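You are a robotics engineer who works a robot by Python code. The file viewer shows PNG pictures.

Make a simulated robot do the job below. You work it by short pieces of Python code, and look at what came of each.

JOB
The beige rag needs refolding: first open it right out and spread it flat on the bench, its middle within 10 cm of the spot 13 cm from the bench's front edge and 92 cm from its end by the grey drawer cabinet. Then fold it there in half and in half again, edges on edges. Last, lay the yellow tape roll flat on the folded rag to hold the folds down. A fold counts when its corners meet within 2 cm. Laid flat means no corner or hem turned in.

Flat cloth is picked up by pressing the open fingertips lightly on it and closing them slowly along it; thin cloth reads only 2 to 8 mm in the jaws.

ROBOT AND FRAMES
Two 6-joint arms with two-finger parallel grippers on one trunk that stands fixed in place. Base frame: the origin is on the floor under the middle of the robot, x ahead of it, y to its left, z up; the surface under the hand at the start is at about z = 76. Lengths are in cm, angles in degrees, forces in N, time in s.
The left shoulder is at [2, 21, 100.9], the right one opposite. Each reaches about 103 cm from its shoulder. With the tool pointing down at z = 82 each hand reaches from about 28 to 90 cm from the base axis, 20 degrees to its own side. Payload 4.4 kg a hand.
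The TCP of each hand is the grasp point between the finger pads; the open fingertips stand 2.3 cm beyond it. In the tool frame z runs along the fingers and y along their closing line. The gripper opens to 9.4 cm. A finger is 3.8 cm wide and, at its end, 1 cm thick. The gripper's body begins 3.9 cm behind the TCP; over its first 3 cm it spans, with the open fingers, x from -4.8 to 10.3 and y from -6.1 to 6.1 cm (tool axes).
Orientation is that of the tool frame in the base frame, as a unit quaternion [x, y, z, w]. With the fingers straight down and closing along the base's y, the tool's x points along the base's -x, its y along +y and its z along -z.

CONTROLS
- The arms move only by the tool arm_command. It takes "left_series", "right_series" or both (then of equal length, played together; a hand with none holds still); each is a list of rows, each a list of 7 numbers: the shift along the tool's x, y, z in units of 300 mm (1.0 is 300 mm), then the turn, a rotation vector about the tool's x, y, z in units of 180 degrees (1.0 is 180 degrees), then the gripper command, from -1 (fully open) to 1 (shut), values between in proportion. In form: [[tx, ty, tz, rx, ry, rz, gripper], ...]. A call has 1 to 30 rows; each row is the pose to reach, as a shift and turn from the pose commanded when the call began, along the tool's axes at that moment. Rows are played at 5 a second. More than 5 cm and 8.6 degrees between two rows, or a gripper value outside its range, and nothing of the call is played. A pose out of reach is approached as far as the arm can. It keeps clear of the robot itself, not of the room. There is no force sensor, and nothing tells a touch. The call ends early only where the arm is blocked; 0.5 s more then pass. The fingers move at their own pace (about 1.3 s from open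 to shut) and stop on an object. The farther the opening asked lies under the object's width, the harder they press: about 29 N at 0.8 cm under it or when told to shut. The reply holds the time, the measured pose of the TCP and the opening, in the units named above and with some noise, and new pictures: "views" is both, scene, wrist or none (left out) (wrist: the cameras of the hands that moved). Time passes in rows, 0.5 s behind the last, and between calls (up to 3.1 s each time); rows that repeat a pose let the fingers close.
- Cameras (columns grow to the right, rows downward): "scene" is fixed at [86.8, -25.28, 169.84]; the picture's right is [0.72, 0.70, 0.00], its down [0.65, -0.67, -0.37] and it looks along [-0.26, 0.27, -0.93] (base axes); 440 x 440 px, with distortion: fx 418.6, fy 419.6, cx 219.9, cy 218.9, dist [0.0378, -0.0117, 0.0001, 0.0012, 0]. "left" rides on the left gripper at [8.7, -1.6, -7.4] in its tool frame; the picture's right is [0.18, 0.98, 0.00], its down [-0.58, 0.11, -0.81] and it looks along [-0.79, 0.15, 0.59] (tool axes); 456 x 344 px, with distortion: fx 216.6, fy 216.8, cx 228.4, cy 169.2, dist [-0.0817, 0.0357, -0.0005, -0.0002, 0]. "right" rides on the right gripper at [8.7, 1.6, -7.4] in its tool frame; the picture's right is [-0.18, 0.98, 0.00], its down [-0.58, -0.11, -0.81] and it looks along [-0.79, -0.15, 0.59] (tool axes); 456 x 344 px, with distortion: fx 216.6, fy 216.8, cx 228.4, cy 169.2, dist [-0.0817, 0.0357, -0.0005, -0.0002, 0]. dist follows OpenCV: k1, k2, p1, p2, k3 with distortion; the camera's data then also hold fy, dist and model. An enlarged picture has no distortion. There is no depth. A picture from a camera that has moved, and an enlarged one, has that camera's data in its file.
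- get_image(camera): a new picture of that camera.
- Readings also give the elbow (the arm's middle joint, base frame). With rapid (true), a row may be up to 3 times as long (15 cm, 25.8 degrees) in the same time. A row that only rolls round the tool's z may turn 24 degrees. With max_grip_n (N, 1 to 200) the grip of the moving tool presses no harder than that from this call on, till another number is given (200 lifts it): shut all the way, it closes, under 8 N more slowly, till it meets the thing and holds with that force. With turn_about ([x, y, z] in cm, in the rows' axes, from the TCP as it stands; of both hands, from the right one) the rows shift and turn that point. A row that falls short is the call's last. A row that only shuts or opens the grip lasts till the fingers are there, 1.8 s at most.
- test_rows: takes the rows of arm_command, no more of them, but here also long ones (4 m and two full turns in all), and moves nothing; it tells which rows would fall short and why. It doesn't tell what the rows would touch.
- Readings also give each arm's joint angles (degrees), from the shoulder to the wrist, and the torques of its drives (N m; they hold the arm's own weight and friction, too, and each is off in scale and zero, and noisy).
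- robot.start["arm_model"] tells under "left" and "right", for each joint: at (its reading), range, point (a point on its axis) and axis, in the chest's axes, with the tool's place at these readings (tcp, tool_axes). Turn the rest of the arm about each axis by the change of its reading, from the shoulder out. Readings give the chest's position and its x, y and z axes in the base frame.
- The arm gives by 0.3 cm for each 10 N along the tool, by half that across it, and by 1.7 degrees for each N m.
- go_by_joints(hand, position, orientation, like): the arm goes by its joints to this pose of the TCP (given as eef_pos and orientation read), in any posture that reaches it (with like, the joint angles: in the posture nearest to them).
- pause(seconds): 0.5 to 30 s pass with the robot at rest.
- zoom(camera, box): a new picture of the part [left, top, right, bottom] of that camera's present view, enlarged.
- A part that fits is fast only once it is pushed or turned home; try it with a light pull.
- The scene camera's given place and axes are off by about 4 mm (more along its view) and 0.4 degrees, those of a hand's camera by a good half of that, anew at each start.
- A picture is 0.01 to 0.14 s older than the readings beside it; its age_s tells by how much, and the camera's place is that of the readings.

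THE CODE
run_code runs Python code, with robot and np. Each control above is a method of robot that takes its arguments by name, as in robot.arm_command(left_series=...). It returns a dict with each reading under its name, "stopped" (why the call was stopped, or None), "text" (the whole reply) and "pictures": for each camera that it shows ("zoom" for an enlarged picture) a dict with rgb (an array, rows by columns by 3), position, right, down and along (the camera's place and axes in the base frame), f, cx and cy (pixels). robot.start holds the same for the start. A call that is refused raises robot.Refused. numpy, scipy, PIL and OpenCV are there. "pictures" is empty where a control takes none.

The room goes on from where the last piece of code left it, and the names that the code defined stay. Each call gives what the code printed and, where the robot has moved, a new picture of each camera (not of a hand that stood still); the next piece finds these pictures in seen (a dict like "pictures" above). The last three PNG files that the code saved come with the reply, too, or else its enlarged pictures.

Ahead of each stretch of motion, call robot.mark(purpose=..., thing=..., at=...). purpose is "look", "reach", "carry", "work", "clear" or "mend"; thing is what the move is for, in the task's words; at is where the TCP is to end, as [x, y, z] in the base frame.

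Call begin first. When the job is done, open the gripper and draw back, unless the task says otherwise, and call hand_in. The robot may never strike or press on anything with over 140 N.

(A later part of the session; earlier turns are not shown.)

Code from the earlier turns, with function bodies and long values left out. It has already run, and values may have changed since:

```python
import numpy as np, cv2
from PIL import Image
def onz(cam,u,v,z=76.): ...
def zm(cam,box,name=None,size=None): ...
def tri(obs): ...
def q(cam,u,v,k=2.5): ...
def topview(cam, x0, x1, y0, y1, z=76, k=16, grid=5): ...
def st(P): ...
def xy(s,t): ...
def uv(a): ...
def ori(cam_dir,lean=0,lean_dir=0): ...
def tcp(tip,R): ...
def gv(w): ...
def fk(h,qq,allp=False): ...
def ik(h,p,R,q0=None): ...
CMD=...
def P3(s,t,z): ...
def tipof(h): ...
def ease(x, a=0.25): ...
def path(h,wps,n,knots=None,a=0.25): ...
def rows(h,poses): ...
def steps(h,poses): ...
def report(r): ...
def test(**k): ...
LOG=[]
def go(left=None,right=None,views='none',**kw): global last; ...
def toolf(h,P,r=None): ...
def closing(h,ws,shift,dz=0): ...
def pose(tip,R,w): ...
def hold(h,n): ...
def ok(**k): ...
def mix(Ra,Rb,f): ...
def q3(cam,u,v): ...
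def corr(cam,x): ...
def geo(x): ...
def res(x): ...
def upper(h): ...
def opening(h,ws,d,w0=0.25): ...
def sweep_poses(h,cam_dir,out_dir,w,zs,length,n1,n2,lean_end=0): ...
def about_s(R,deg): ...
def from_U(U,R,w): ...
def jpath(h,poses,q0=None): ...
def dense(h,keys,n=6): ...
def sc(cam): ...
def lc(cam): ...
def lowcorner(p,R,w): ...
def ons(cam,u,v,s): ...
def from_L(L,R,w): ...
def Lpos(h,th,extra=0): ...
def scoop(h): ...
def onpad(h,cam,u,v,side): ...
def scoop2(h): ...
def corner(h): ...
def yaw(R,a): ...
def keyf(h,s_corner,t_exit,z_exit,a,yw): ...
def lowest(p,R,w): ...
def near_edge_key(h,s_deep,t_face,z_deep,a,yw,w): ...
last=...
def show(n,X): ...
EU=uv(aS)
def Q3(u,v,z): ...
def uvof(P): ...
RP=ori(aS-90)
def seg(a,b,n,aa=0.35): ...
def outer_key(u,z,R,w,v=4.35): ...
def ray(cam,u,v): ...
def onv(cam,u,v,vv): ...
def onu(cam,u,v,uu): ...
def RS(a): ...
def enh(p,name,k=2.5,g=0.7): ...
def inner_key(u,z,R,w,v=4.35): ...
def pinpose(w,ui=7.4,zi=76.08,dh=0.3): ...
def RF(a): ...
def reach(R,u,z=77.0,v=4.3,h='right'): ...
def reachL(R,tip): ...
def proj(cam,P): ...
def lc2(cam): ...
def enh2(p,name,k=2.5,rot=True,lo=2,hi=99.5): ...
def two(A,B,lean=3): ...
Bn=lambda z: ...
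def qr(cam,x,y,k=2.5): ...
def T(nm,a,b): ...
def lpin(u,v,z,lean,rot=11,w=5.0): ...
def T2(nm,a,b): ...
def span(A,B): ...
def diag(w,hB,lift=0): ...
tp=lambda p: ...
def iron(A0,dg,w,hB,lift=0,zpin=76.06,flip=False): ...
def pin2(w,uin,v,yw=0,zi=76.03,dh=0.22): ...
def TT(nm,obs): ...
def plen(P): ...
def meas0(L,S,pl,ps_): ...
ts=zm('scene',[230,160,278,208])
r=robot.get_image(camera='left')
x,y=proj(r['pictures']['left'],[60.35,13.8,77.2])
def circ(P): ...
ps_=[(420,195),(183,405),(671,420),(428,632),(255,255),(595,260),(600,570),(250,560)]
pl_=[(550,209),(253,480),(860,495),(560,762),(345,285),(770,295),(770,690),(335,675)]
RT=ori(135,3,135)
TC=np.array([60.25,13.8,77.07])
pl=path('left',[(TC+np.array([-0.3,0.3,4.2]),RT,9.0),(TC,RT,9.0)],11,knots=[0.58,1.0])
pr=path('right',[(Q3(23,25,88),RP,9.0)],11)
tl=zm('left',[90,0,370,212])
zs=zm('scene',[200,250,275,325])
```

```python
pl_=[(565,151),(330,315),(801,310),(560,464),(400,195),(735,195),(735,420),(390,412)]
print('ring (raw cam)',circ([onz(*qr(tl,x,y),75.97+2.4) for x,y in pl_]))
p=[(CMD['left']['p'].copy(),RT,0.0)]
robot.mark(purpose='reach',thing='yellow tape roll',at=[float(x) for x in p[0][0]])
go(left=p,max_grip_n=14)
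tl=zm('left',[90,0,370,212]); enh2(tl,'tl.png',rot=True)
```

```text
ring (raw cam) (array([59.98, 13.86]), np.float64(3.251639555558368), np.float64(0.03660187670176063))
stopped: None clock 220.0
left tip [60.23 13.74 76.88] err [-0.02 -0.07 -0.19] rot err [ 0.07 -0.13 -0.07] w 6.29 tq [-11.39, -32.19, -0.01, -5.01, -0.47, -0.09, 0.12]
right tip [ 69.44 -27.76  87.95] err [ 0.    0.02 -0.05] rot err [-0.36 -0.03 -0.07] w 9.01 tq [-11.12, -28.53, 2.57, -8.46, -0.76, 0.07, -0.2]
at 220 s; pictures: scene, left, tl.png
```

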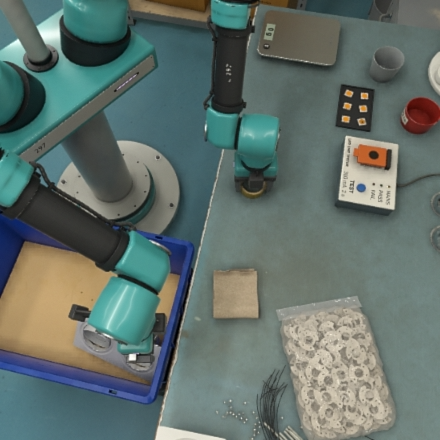

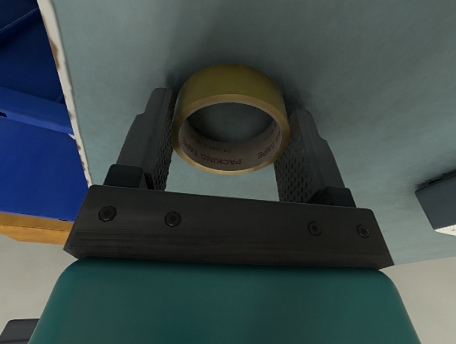

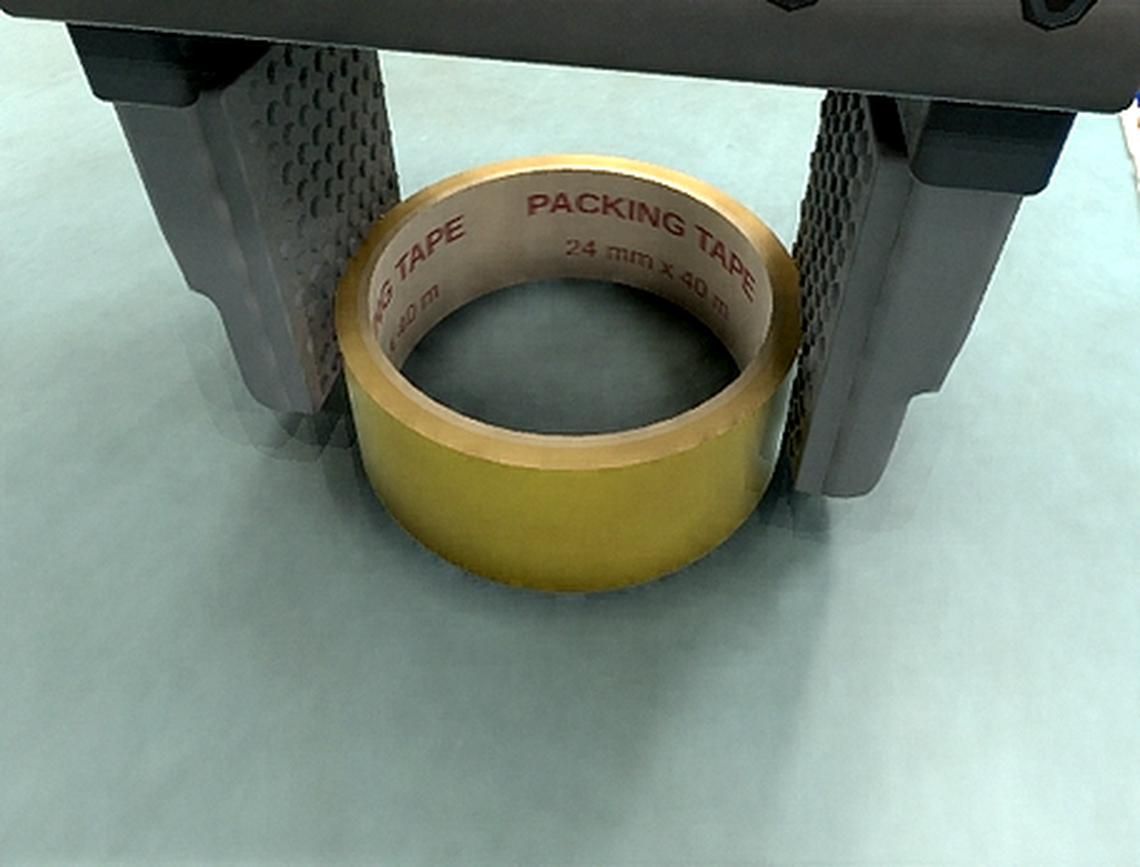

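```python
tgt=Q3(13.35,7.5,80.1)
u0,v0=uvof(TC)
pl=path('left',[(Q3(u0+1.0,v0+0.2,80.0),RT,0.0),(Q3(0.5,4.8,83.0),RT,0.0),(Q3(11.5,7.15,82.0),RT,0.0),(tgt,RT,0.0)],16,knots=[0.16,0.5,0.84,1.0])
if ok(left=pl,right=hold('right',16)):
    robot.mark(purpose='carry',thing='yellow tape roll',at=[float(x) for x in tcp(Q3(13.35,7.5,77.55),RT)])
    go(left=pl)
tl=zm('left',[90,0,370,212]); enh2(tl,'tl.png',rot=True)
zs=zm('scene',[200,250,275,325]); enh2(zs,'zs.png',rot=False,k=2)
zr=zm('right',[255,105,345,175]); enh2(zr,'zr.png',rot=True)
```

```text
left max step [3.87 0.  ]
right max step [0. 0.]
every row is in reach
stopped: None clock 223.7
left tip [74.87 -8.64 80.02] err [-0.07 -0.08 -0.08] rot err [-0.11  0.32 -0.08] w 1.47 tq [-13.99, -40.99, 0.2, -9.86, -0.81, -0.04, 0.06]
right tip [ 69.44 -27.76  87.95] err [ 0.    0.02 -0.05] rot err [-0.36 -0.03 -0.07] w 9.01 tq [-11.31, -27.77, 2.56, -8.59, -0.71, 0.13, -0.14]
at 224 s; pictures: scene, left, tl.png, zs.png, zr.png
```

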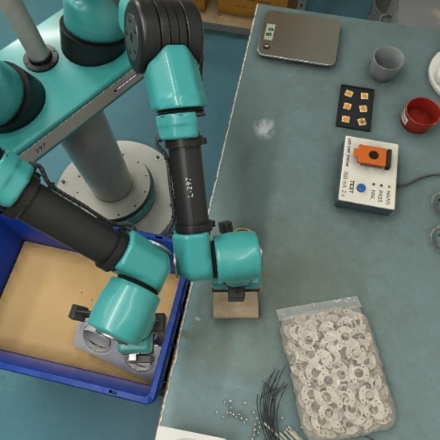

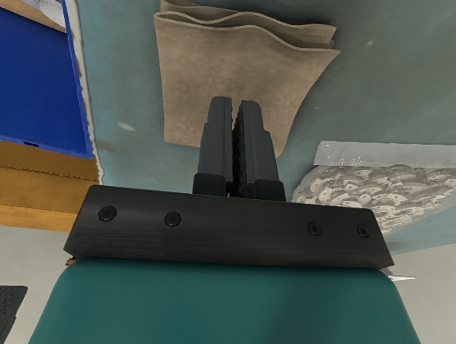

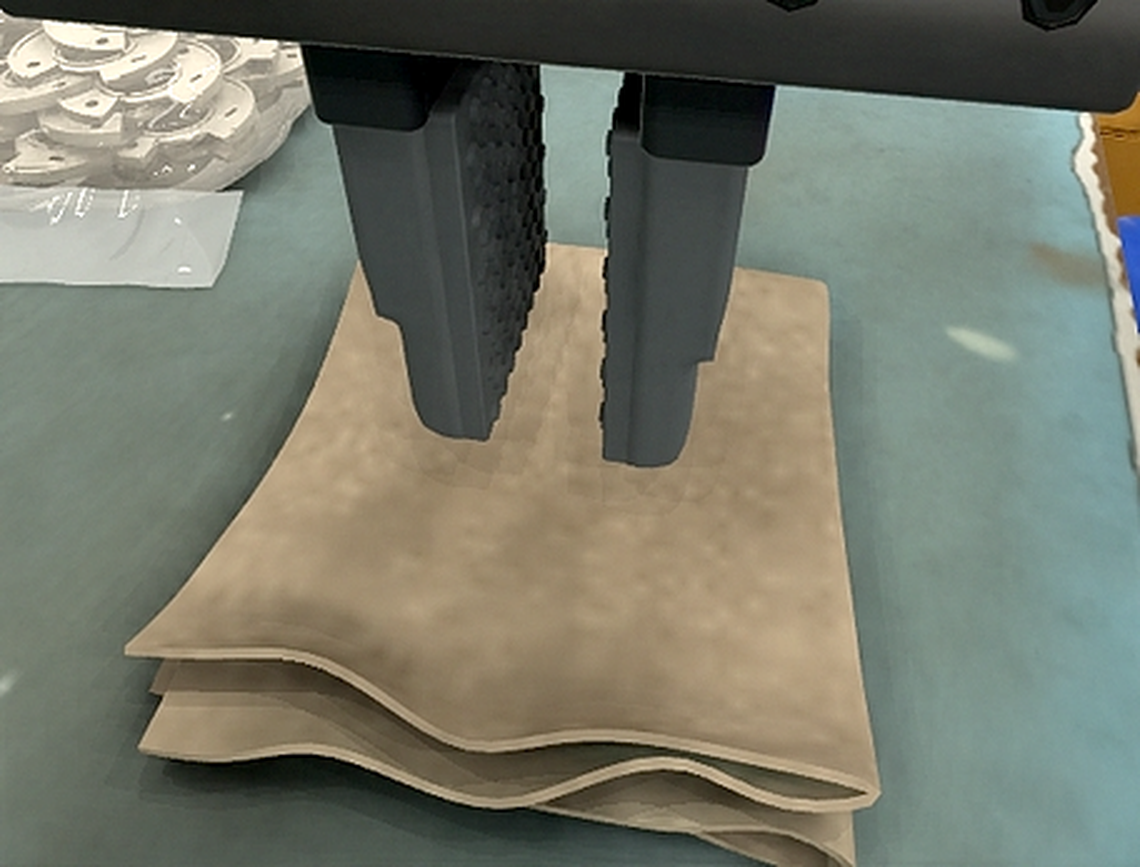

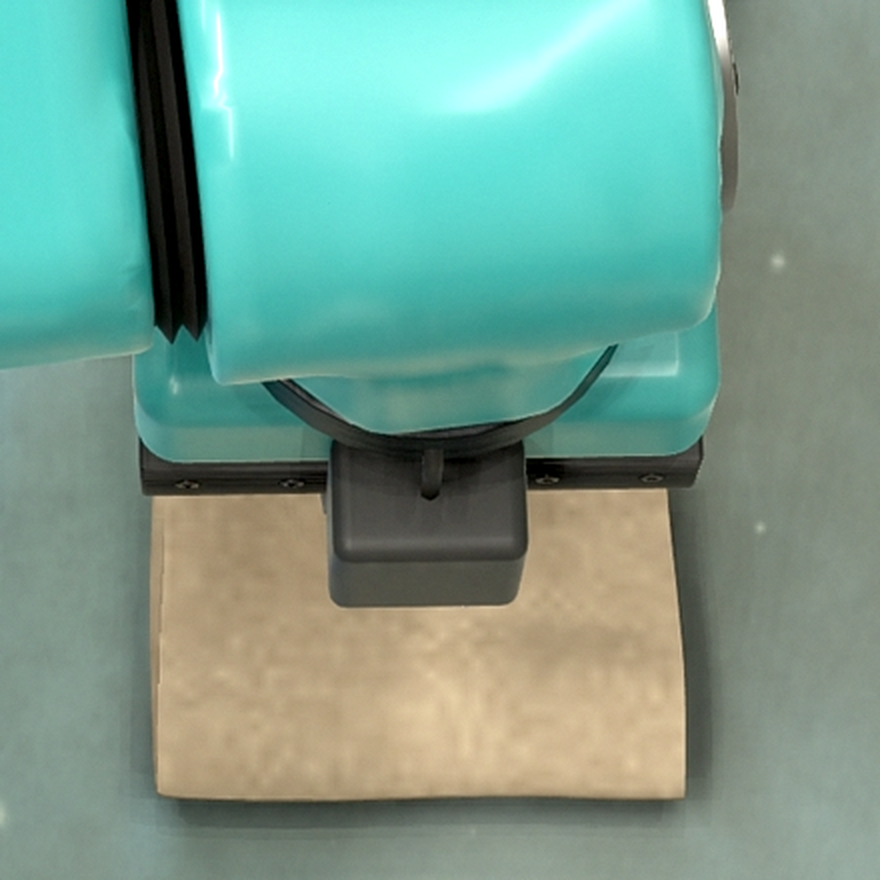

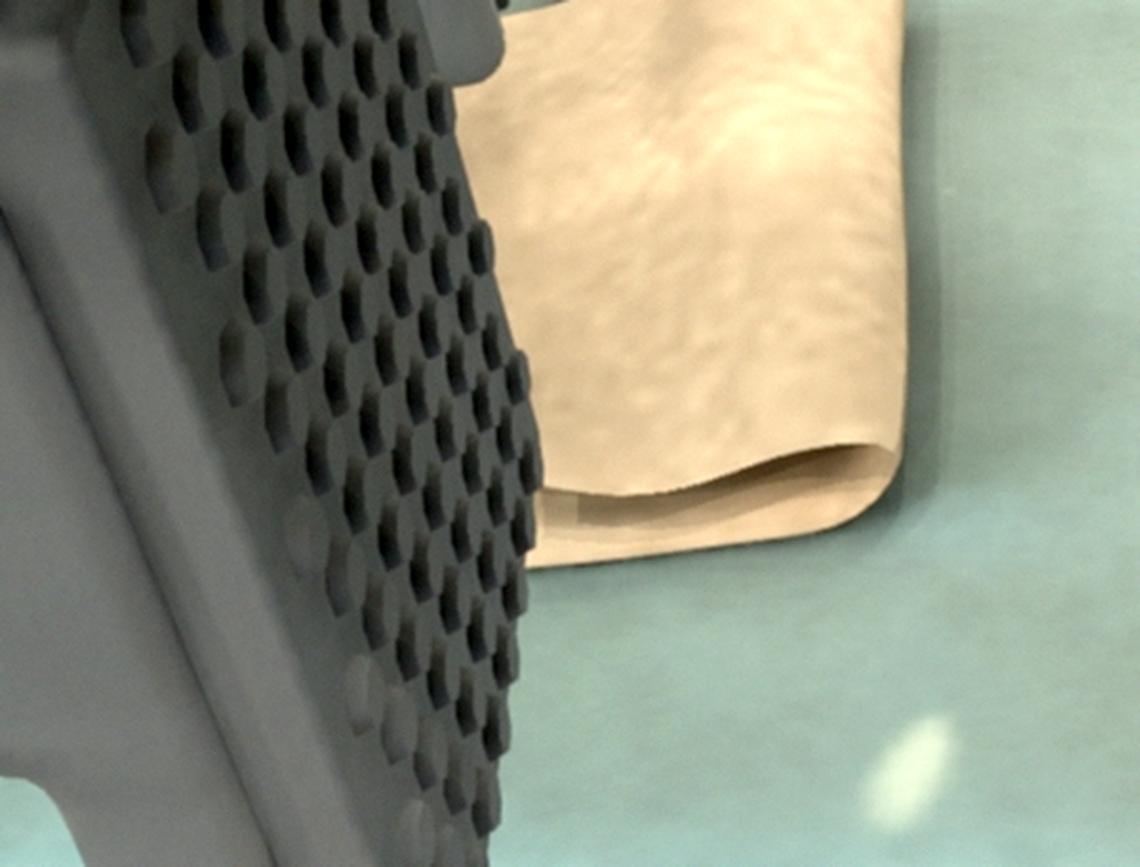

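```python
r=robot.get_image(camera='scene'); Image.fromarray(r['pictures']['scene']['rgb']).resize((880,880),Image.LANCZOS).save('scene.png')
z1=zm('scene',[200,200,280,280]); enh2(z1,'z1.png',rot=False,k=2)
r=robot.get_image(camera='right'); Image.fromarray(r['pictures']['right']['rgb']).resize((1140,860),Image.LANCZOS).rotate(180).save('right.png')
print(last['text'])
```

```text
clock: 223.7
left_eef_pos: [74.8, -8.55, 82.32]
left_orientation: [0.383, 0.923, -0.012, 0.022]
left_grip_width: 1.47
left_joint angles: [-25.3, 71.9, 0.0, 62.8, -21.3, 53.2, -6.2]
left_joint torques: [-13.99, -40.99, 0.2, -9.86, -0.81, -0.04, 0.06]
left_elbow: [43.18, 6.3, 117.58]
right_eef_pos: [69.44, -27.75, 90.25]
right_orientation: [-0.383, 0.924, -0.003, -0.001]
right_grip_width: 9.01
right_joint angles: [-2.0, 45.1, 0.0, 90.4, -27.6, 48.7, -23.9]
right_joint torques: [-11.31, -27.77, 2.56, -8.59, -0.71, 0.13, -0.14]
right_elbow: [37.9, -30.24, 129.56]
left joints allow a turn about the tool's z of: [160.0, -170.0]
chest position: [-0.04, 0.09, 100.88]
chest axes: [[1.0, 0.0, 0.0], [0.0, 1.0, 0.0], [0.0, 0.0, 1.0]]
at 224 s; pictures: scene.png, z1.png, right.png
```

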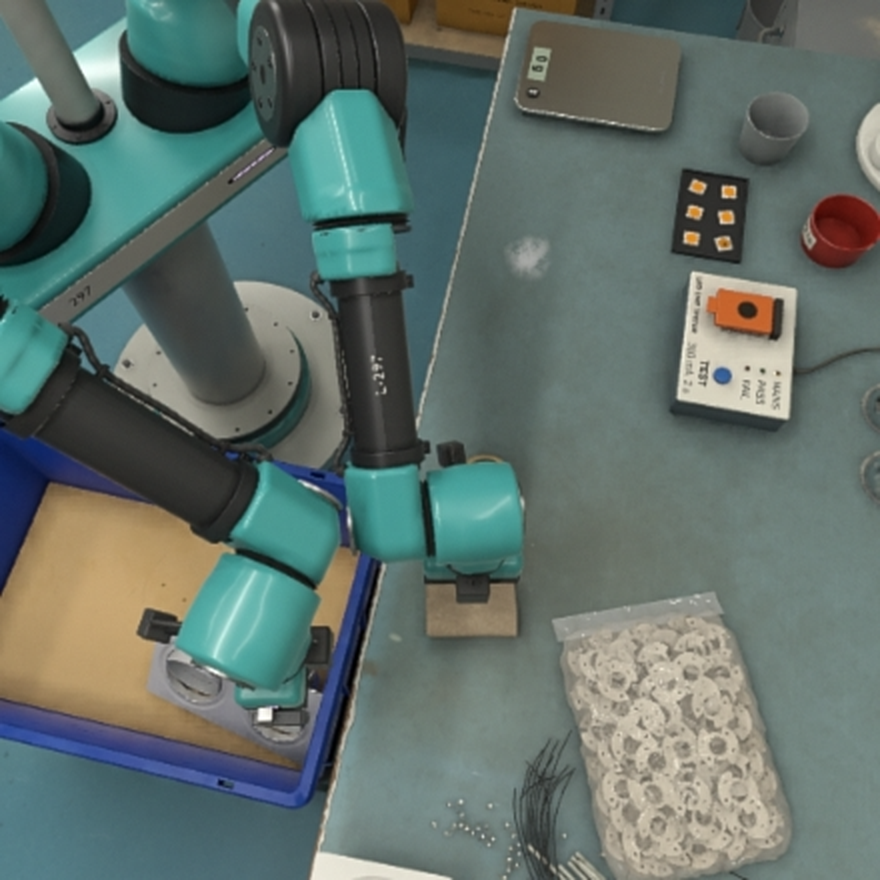

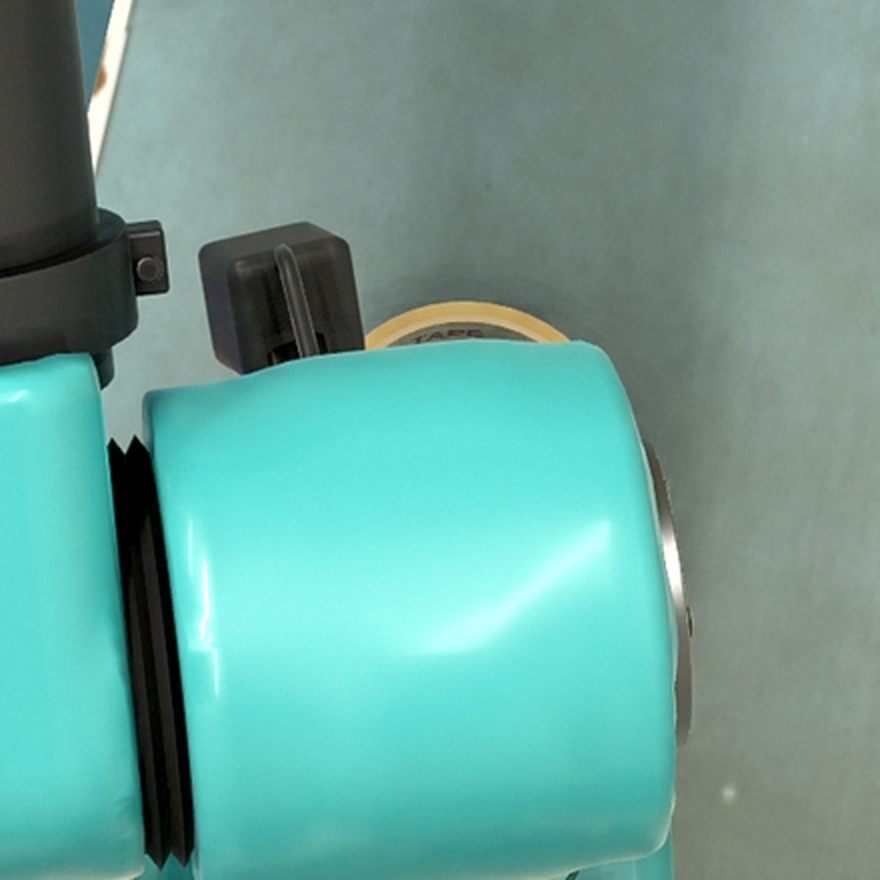

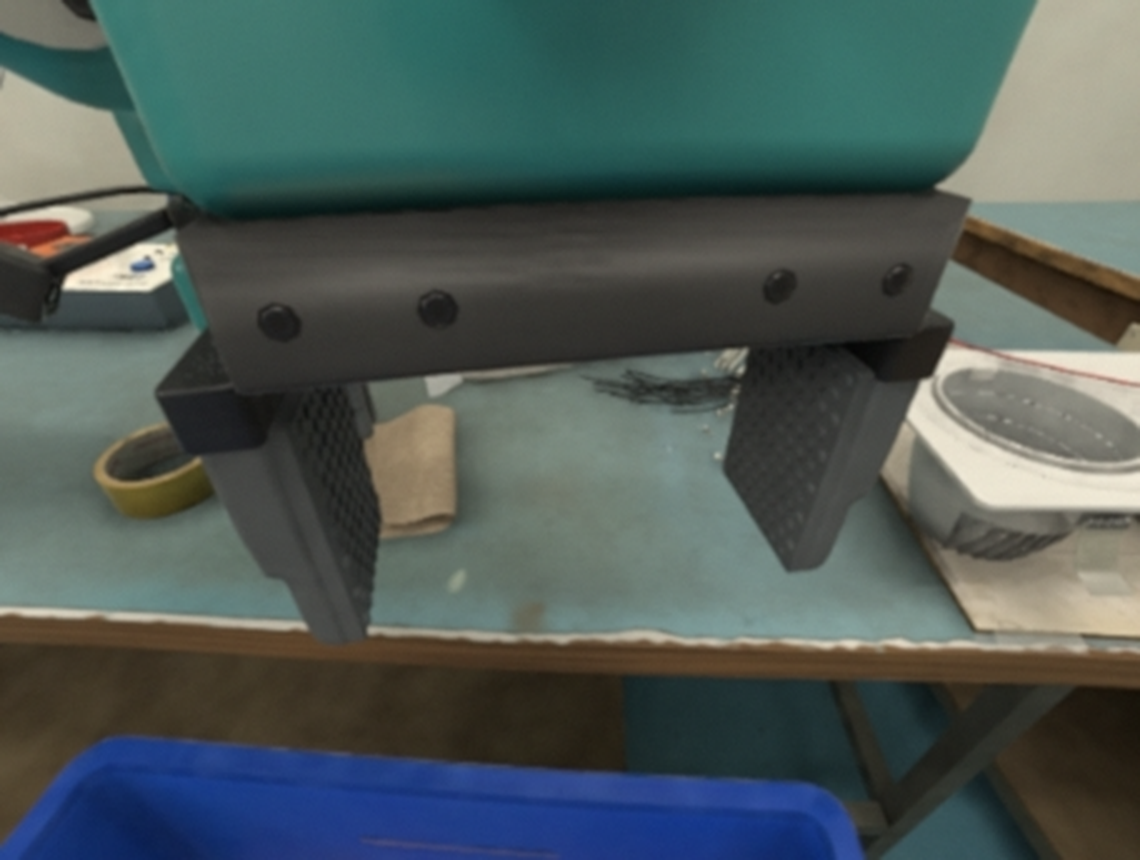

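```python
print([p[2] for p in pl]); print(np.round([np.r_[uvof(tp(p)),tp(p)[2]] for p in pl],1))
print(np.round(np.array(rows('left',pl))[:,6],3))
zr=zm('right',[360,120,430,173]); enh2(zr,'zr.png',rot=True)
z1=zm('scene',[222,215,262,255]); enh2(z1,'z1.png',rot=False,k=2)
for r_ in LOG[-3:]: print(r_['text'][:400]); print('--')
```

```text
[0.0, 0.0, 0.0, 0.0, 0.0, 0.0, 0.0, 0.0, 0.0, 0.0, 0.0, 0.0, 0.0, 0.0, 0.0, 0.0]
[[-12.8   2.   77.3]
 [-12.8   2.1  77.9]
 [-12.4   2.1  79. ]
 [-11.8   2.3  80.1]
 [ -9.8   2.7  81.1]
 [ -6.6   3.3  82.1]
 [ -2.8   4.1  82.7]
 [  0.5   4.8  83. ]
 [  3.5   5.4  82.9]
 [  6.6   6.1  82.7]
 [  9.4   6.7  82.4]
 [ 11.4   7.1  82. ]
 [ 12.5   7.3  81.4]
 [ 13.1   7.5  80.7]
 [ 13.3   7.5  80.3]
 [ 13.3   7.5  80.1]]
[1. 1. 1. 1. 1. 1. 1. 1. 1. 1. 1. 1. 1. 1. 1. 1.]
clock: 218.5
left_eef_pos: [60.14, 13.83, 79.14]
left_orientation: [0.383, 0.923, -0.009, 0.025]
left_grip_width: 9.04
left_joint angles: [-9.4, 49.7, 0.0, 114.5, -48.9, 24.3, 10.2]
left_joint torques: [-12.12, -32.81, 0.54, -5.07, -0.39, -0.04, 0.0]
left_elbow: [39.83, 24.6, 128.62]
right_eef_pos: [69.43, -27.76, 90.25]
right_orientation: [-0.383, 0.924, -0.003, -0.001]
right_grip_width: 9.01
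rig
--
clock: 220.0
left_eef_pos: [60.14, 13.82, 79.18]
left_orientation: [0.383, 0.923, -0.009, 0.025]
left_grip_width: 6.29
left_joint angles: [-9.4, 49.6, 0.0, 114.5, -48.8, 24.3, 10.2]
left_joint torques: [-11.39, -32.19, -0.01, -5.01, -0.47, -0.09, 0.12]
left_elbow: [39.83, 24.6, 128.62]
right_eef_pos: [69.44, -27.75, 90.25]
right_orientation: [-0.383, 0.924, -0.003, -0.001]
right_grip_width: 9.01
r
--
clock: 223.7
left_eef_pos: [74.8, -8.55, 82.32]
left_orientation: [0.383, 0.923, -0.012, 0.022]
left_grip_width: 1.47
left_joint angles: [-25.3, 71.9, 0.0, 62.8, -21.3, 53.2, -6.2]
left_joint torques: [-13.99, -40.99, 0.2, -9.86, -0.81, -0.04, 0.06]
left_elbow: [43.18, 6.3, 117.58]
right_eef_pos: [69.44, -27.75, 90.25]
right_orientation: [-0.383, 0.924, -0.003, -0.001]
right_grip_width: 9.01
right
--
at 224 s; pictures: zr.png, z1.png
```

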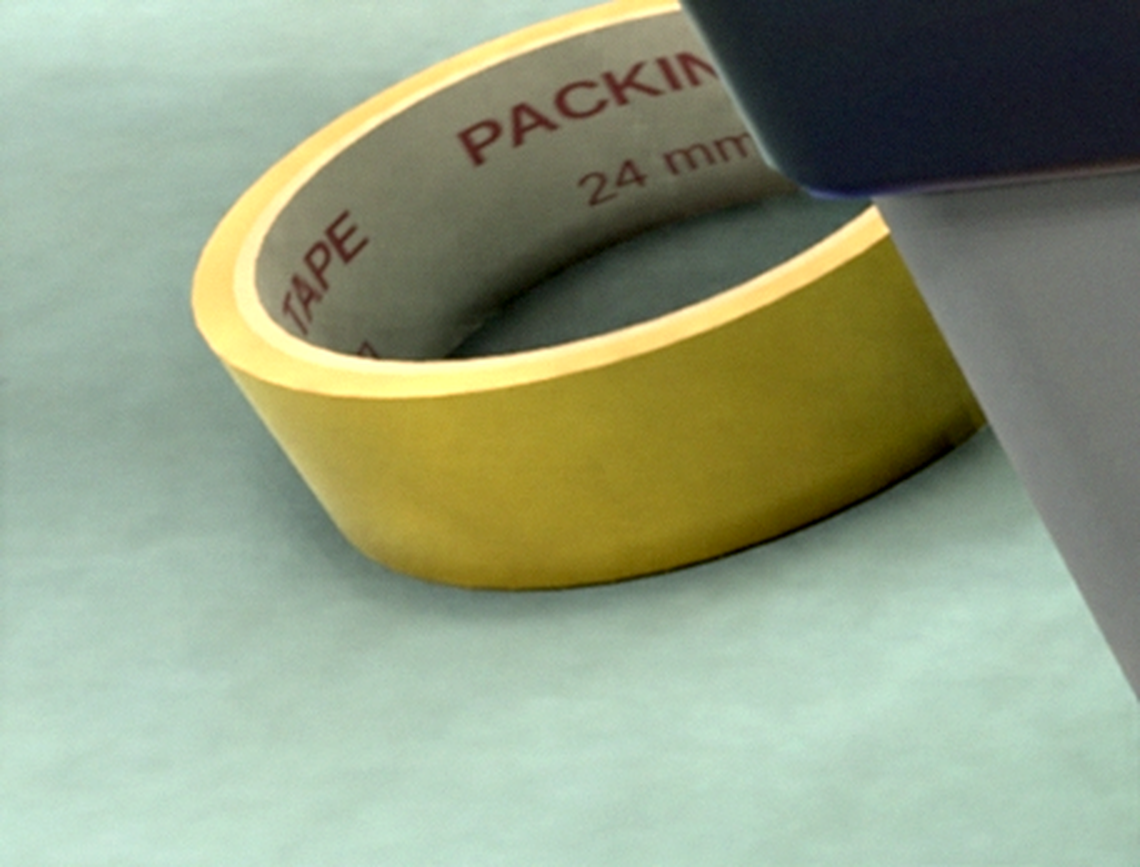

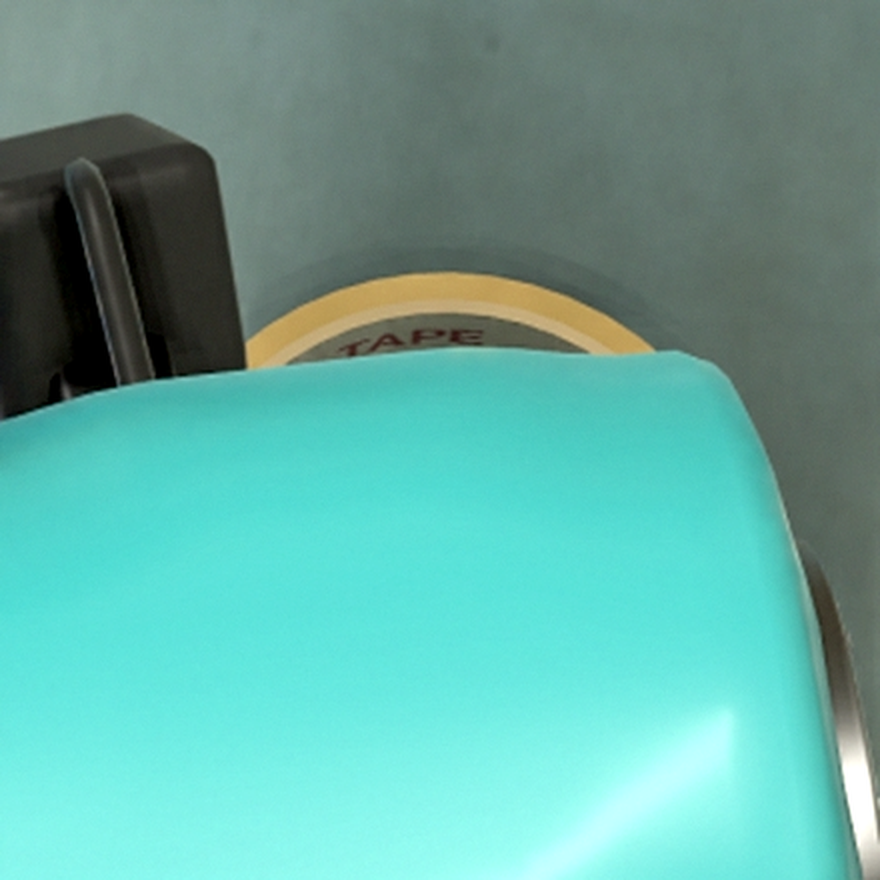

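```python
from scipy.optimize import least_squares
Ps=[onz(*q(sc(z1),x,y,2),78.37) for x,y in [(247,343),(300,306),(370,279),(440,271),(510,279),(590,306),(655,350)]]
Pr=[onz(*qr(zr,x,y),78.37) for x,y in [(600,3),(480,48),(380,97),(270,178),(210,245),(191,298),(230,365),(300,391),(400,398),(520,385),(650,347),(780,295),(885,237)]]
for nm,P in (('scene',Ps),('right',Pr)):
    P=np.array(P)[:,:2]; s=least_squares(lambda c:np.linalg.norm(P-c,axis=1)-3.25,Q3(2,5.5,0)[:2]); print(nm,s.x,np.round(uvof(s.x),2),np.abs(s.fun).max(),circ(P))
```

```text
scene [68.52  1.01] [2.04 5.26] 0.02086156789049598 (array([68.46,  1.08]), np.float64(3.1673403672184794), np.float64(0.013479383970886882))
right [68.49  1.02] [2.01 5.28] 0.057724214578506405 (array([68.49,  1.02]), np.float64(3.2488048674204246), np.float64(0.05902093061004088))
at 224 s; pictures: none, as the robot has not moved
```

```python
TC2=Q3(2.03,5.27,76.72)
pl=path('left',[(Q3(9.5,6.7,81.4),RT,5.0),(Q3(3.6,5.5,81.2),RT,9.0),(Q3(2.05,5.27,79.2),RT,9.0),(TC2,RT,9.0)],14,knots=[0.27,0.52,0.72,1.0])
print(np.round([np.r_[uvof(tp(p)),tp(p)[2],p[2]] for p in pl],1))
if ok(left=pl,right=hold('right',14)):
    robot.mark(purpose='mend',thing='yellow tape roll (slipped; pick up again)',at=[float(x) for x in pl[-1][0]])
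    go(left=pl,max_grip_n=200)
tl=zm('left',[90,0,370,212]); enh2(tl,'tl.png',rot=True)
```

```text
[[13.2  7.5 80.2  0. ]
 [12.8  7.4 80.5  1. ]
 [11.9  7.2 80.9  2.3]
 [10.5  6.9 81.3  4. ]
 [ 8.7  6.5 81.4  5.6]
 [ 6.1  6.  81.3  7.2]
 [ 3.9  5.5 81.2  7.2]
 [ 2.8  5.4 80.7  9. ]
 [ 2.1  5.3 79.5  9. ]
 [ 2.   5.3 78.6  9. ]
 [ 2.   5.3 77.8  9. ]
 [ 2.   5.3 77.2  9. ]
 [ 2.   5.3 76.8  9. ]
 [ 2.   5.3 76.7  9. ]]
left max step [2.64 0.  ]
right max step [0. 0.]
every row is in reach
stopped: None clock 227.2
left tip [68.46  0.92 76.73] err [-0.06 -0.09  0.01] rot err [-0.18 -0.15 -0.07] w 8.97 tq [-13.02, -37.7, 0.04, -7.26, -0.68, -0.17, 0.08]
right tip [ 69.44 -27.77  87.95] err [ 0.    0.01 -0.05] rot err [-0.36 -0.03 -0.07] w 9.01 tq [-11.4, -28.1, 2.45, -8.15, -0.71, 0.05, -0.22]
at 227 s; pictures: scene, left, tl.png
```

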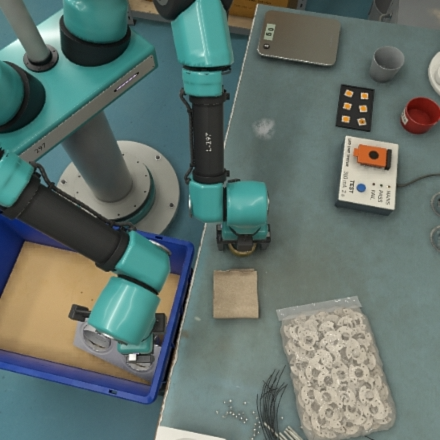

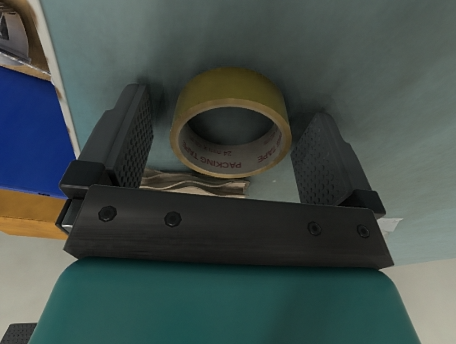

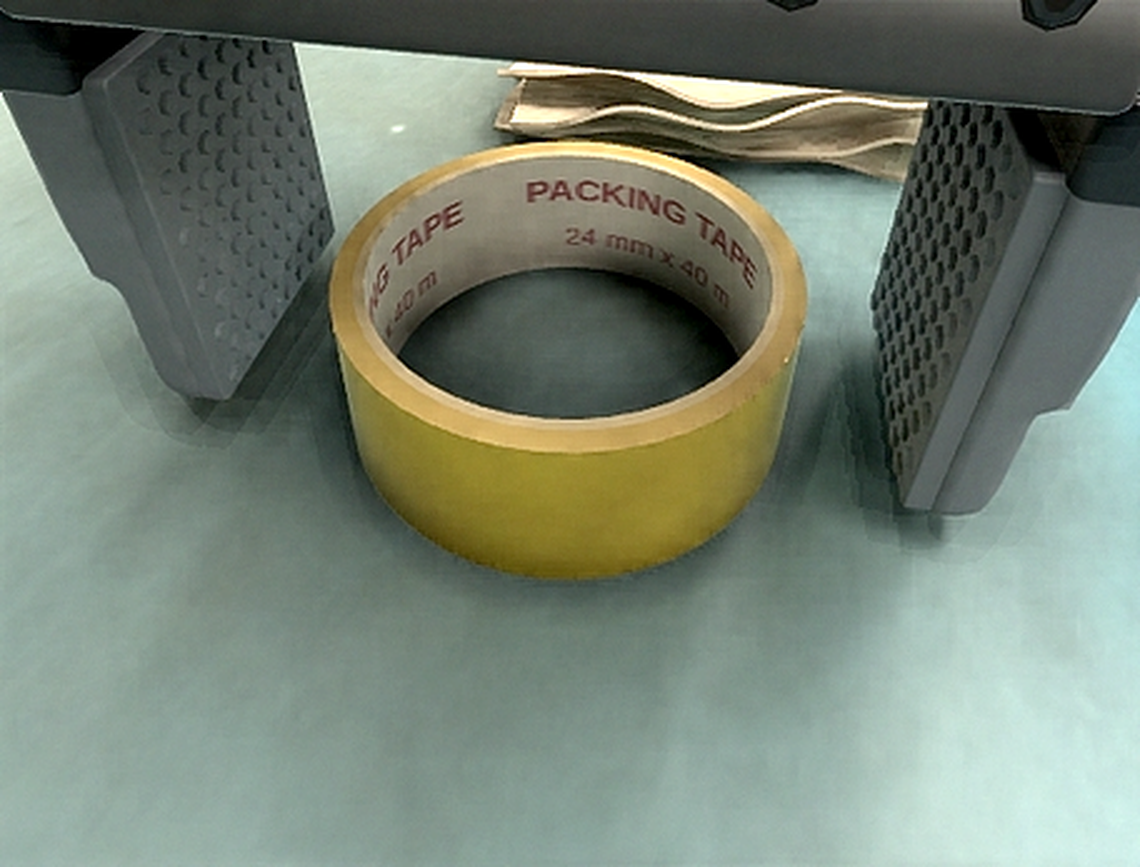

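```python
t=TC2+np.array([0,0,-0.15])
p=[pose(t,RT,7.6),pose(t,RT,0.0)]
robot.mark(purpose='mend',thing='yellow tape roll (slipped; pick up again)',at=[float(x) for x in p[-1][0]])
go(left=p)
ta=zm('left',[90,0,370,212]); enh2(ta,'ta.png',rot=True)
print('w',last['left_grip_width'],'z',last['left_eef_pos'])
z_grip=last['left_eef_pos'][2]
if 6.0<last['left_grip_width']<6.7:
    pl=path('left',[(t+np.array([0,0,2.7])+0.5*EU,RT,0.0)],5)
    robot.mark(purpose='carry',thing='yellow tape roll',at=[float(x) for x in tcp(Q3(13.3,7.5,77.2),RT)])
    go(left=pl)
tl=zm('left',[90,0,370,212]); enh2(tl,'tl.png',rot=True)
```

```text
stopped: None clock 228.4
left tip [68.54  0.91 76.52] err [ 0.02 -0.1  -0.05] rot err [-0.18 -0.15 -0.07] w 6.3 tq [-12.98, -38.04, 0.45, -7.2, -0.65, -0.17, 0.08]
right tip [ 69.44 -27.76  87.95] err [ 0.    0.02 -0.05] rot err [-0.36 -0.03 -0.07] w 9.01 tq [-11.29, -28.28, 2.39, -8.55, -0.78, 0.04, -0.22]
w 6.3 z [68.45, 1.0, 78.82]
stopped: None clock 229.8
left tip [68.88  0.63 79.35] err [ 0.01 -0.02  0.08] rot err [-0.18 -0.15 -0.07] w 6.3 tq [-13.14, -37.17, 0.26, -7.92, -0.7, -0.04, 0.12]
right tip [ 69.44 -27.76  87.95] err [ 0.    0.02 -0.05] rot err [-0.36 -0.03 -0.07] w 9.01 tq [-11.49, -28.52, 2.77, -8.68, -0.77, 0.08, -0.23]
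at 230 s; pictures: scene, left, ta.png, tl.png
```

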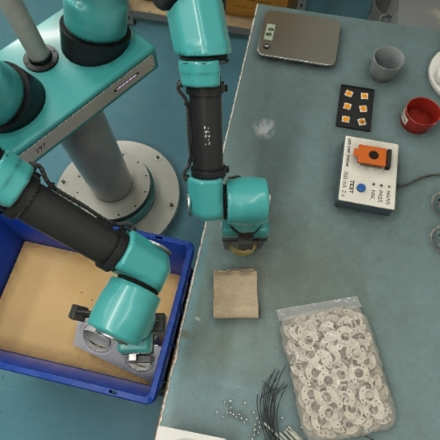

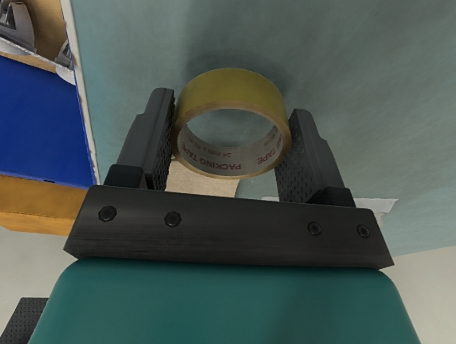

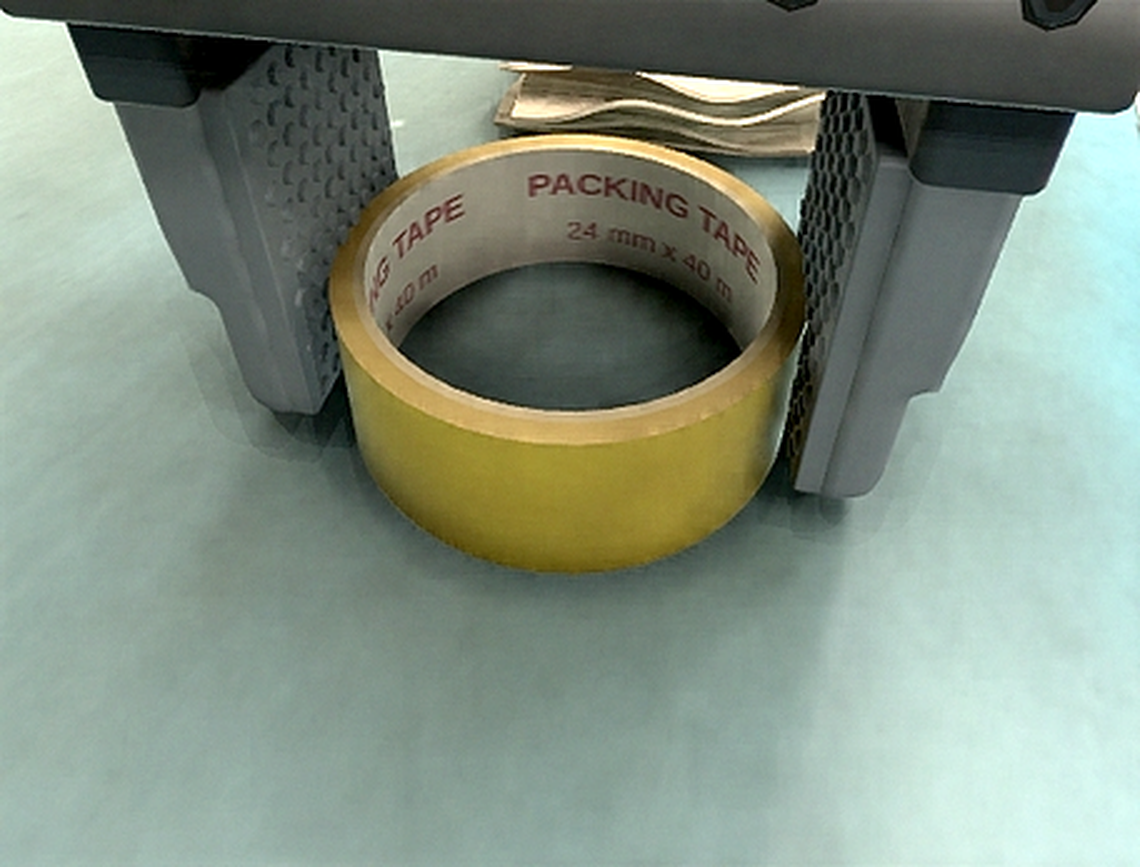

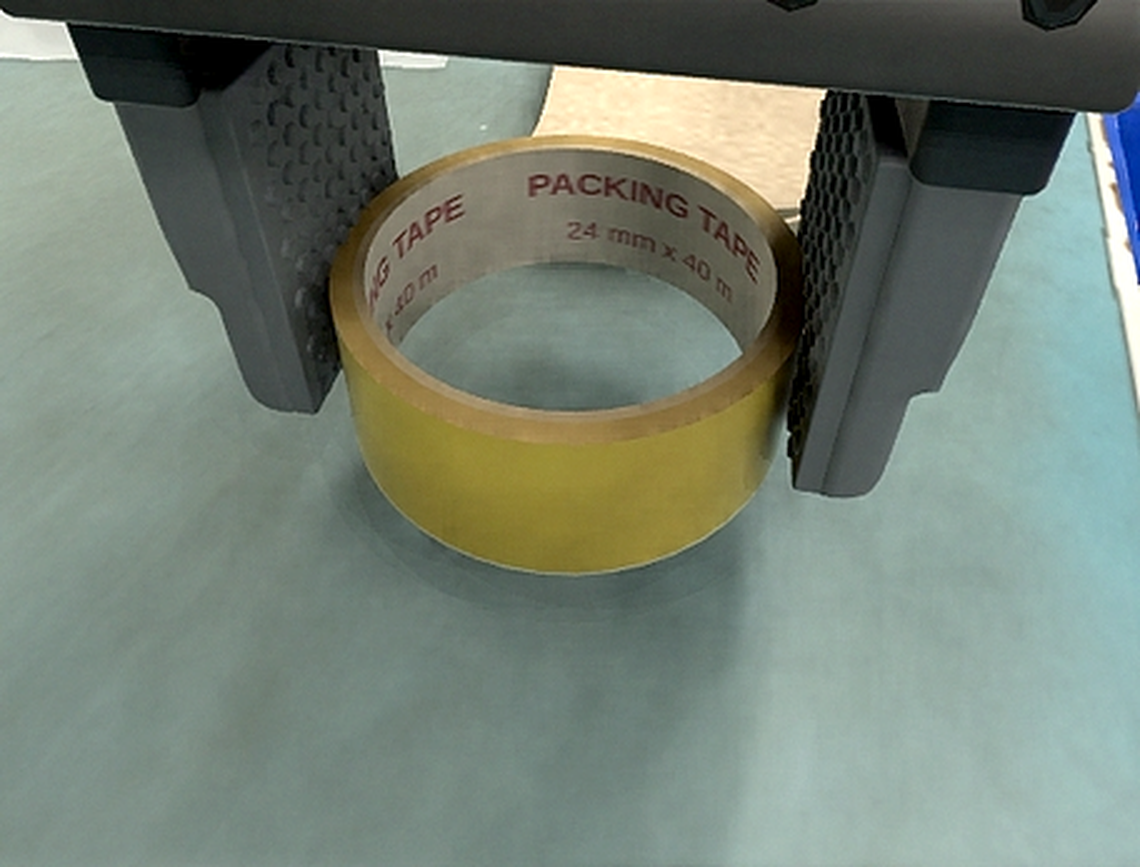

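```python
pl=path('left',[(Q3(7.5,6.3,79.75),RT,0.0),(Q3(12.4,7.35,79.5),RT,0.0),(Q3(13.3,7.5,78.3),RT,0.0)],11,knots=[0.38,0.75,1.0])
if ok(left=pl,right=hold('right',11)):
    go(left=pl)
tl=zm('left',[90,0,370,212]); enh2(tl,'tl.png',rot=True)
zs=zm('scene',[200,250,275,325]); enh2(zs,'zs.png',rot=False,k=2)
```

```text
left max step [1.94 0.  ]
right max step [0. 0.]
every row is in reach
stopped: None clock 232.3
left tip [74.94 -8.64 78.3 ] err [ 0.02 -0.11  0.  ] rot err [-0.18 -0.15 -0.07] w 6.3 tq [-13.28, -41.38, 0.24, -9.49, -0.96, -0.23, 0.11]
right tip [ 69.44 -27.76  87.95] err [ 0.    0.02 -0.05] rot err [-0.36 -0.03 -0.07] w 9.01 tq [-11.3, -28.1, 2.34, -8.41, -0.69, 0.1, -0.13]
at 232 s; pictures: scene, left, tl.png, zs.png
```

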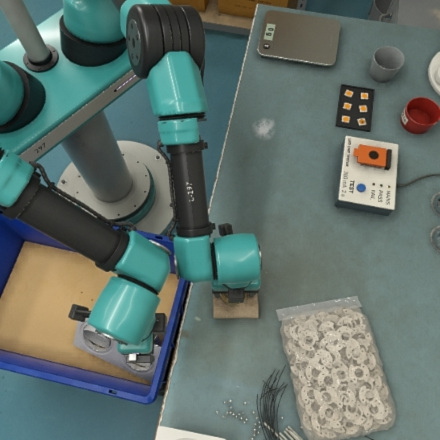

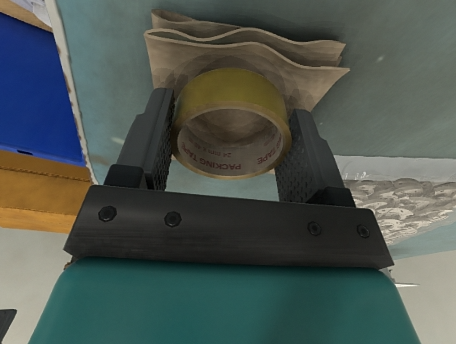

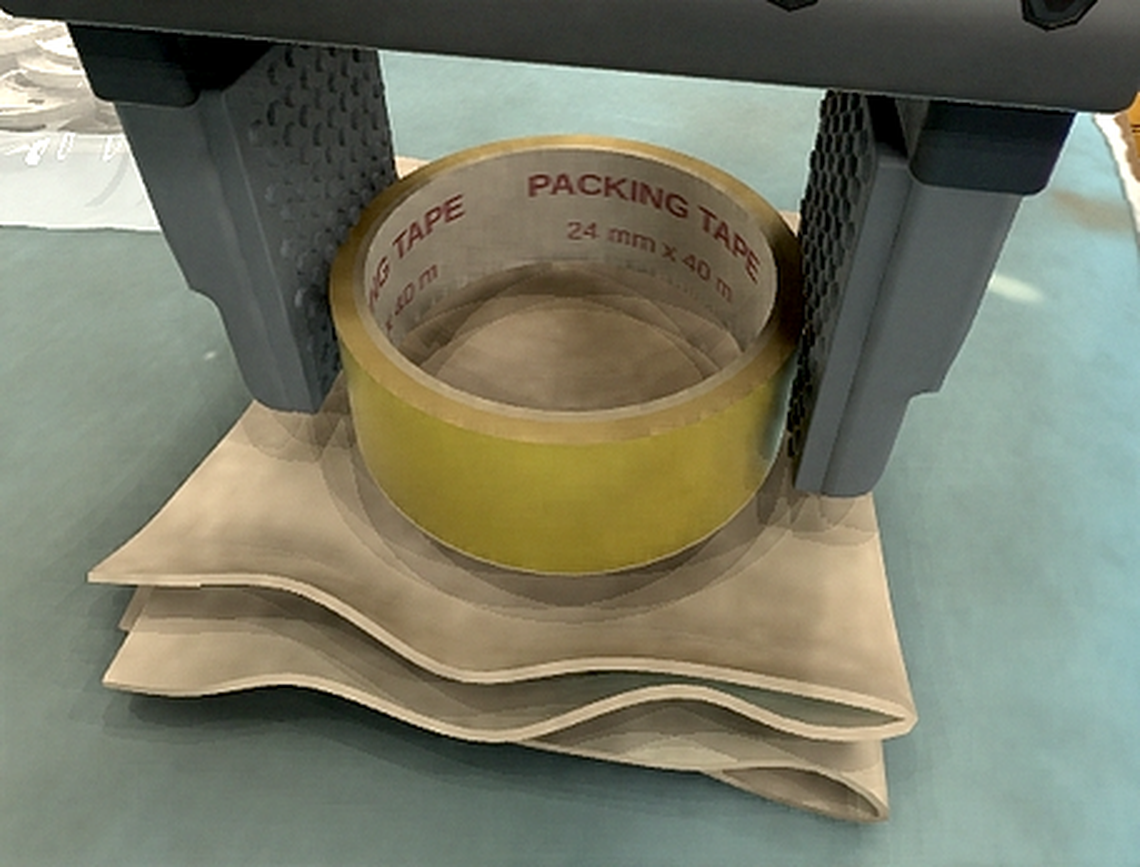

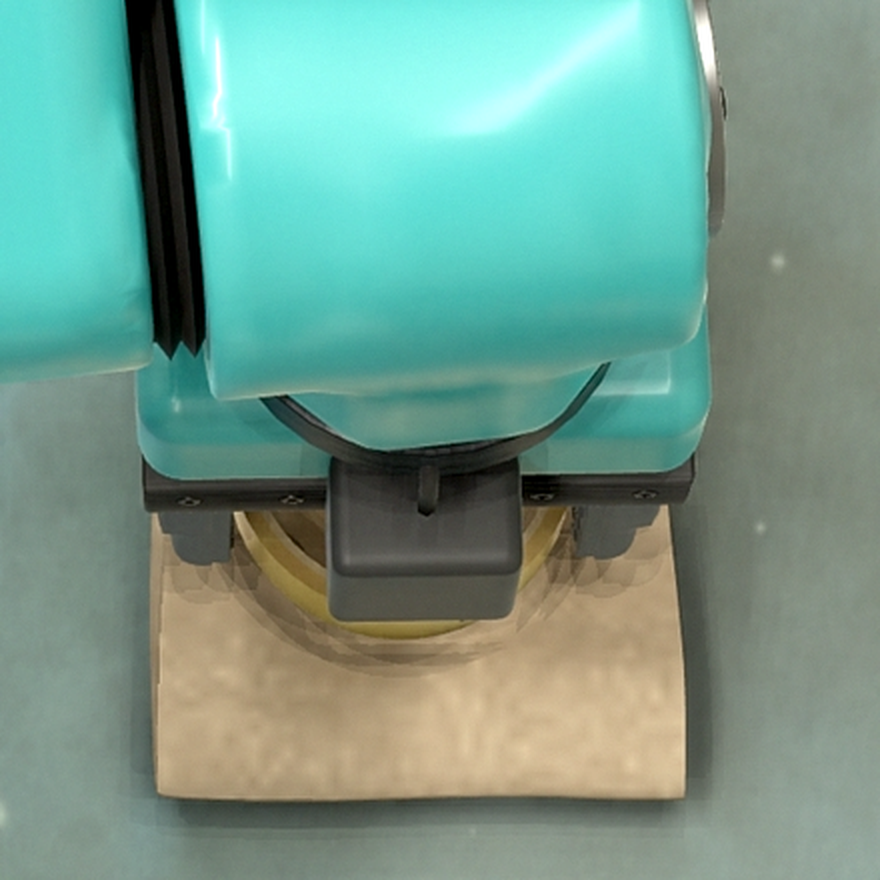

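```python
pl=path('left',[(Q3(13.1,7.45,77.15),RT,0.0)],4)
if ok(left=pl,right=hold('right',4)):
    go(left=pl)
tl=zm('left',[90,0,370,212]); enh2(tl,'tl.png',rot=True)
zs=zm('scene',[200,250,275,325]); enh2(zs,'zs.png',rot=False,k=2)
zr=zm('right',[255,105,345,175]); enh2(zr,'zr.png',rot=True)
```

```text
left max step [0.39 0.  ]
right max step [0. 0.]
every row is in reach
stopped: None clock 233.6
left tip [74.75 -8.39 77.01] err [-0.07 -0.04 -0.14] rot err [-0.18 -0.15 -0.07] w 6.3 tq [-13.91, -42.05, 0.24, -9.07, -0.72, -0.02, 0.06]
right tip [ 69.44 -27.76  87.95] err [ 0.    0.02 -0.05] rot err [-0.36 -0.03 -0.07] w 9.01 tq [-10.81, -28.41, 2.47, -8.46, -0.76, 0.07, -0.18]
at 234 s; pictures: scene, left, tl.png, zs.png, zr.png
```

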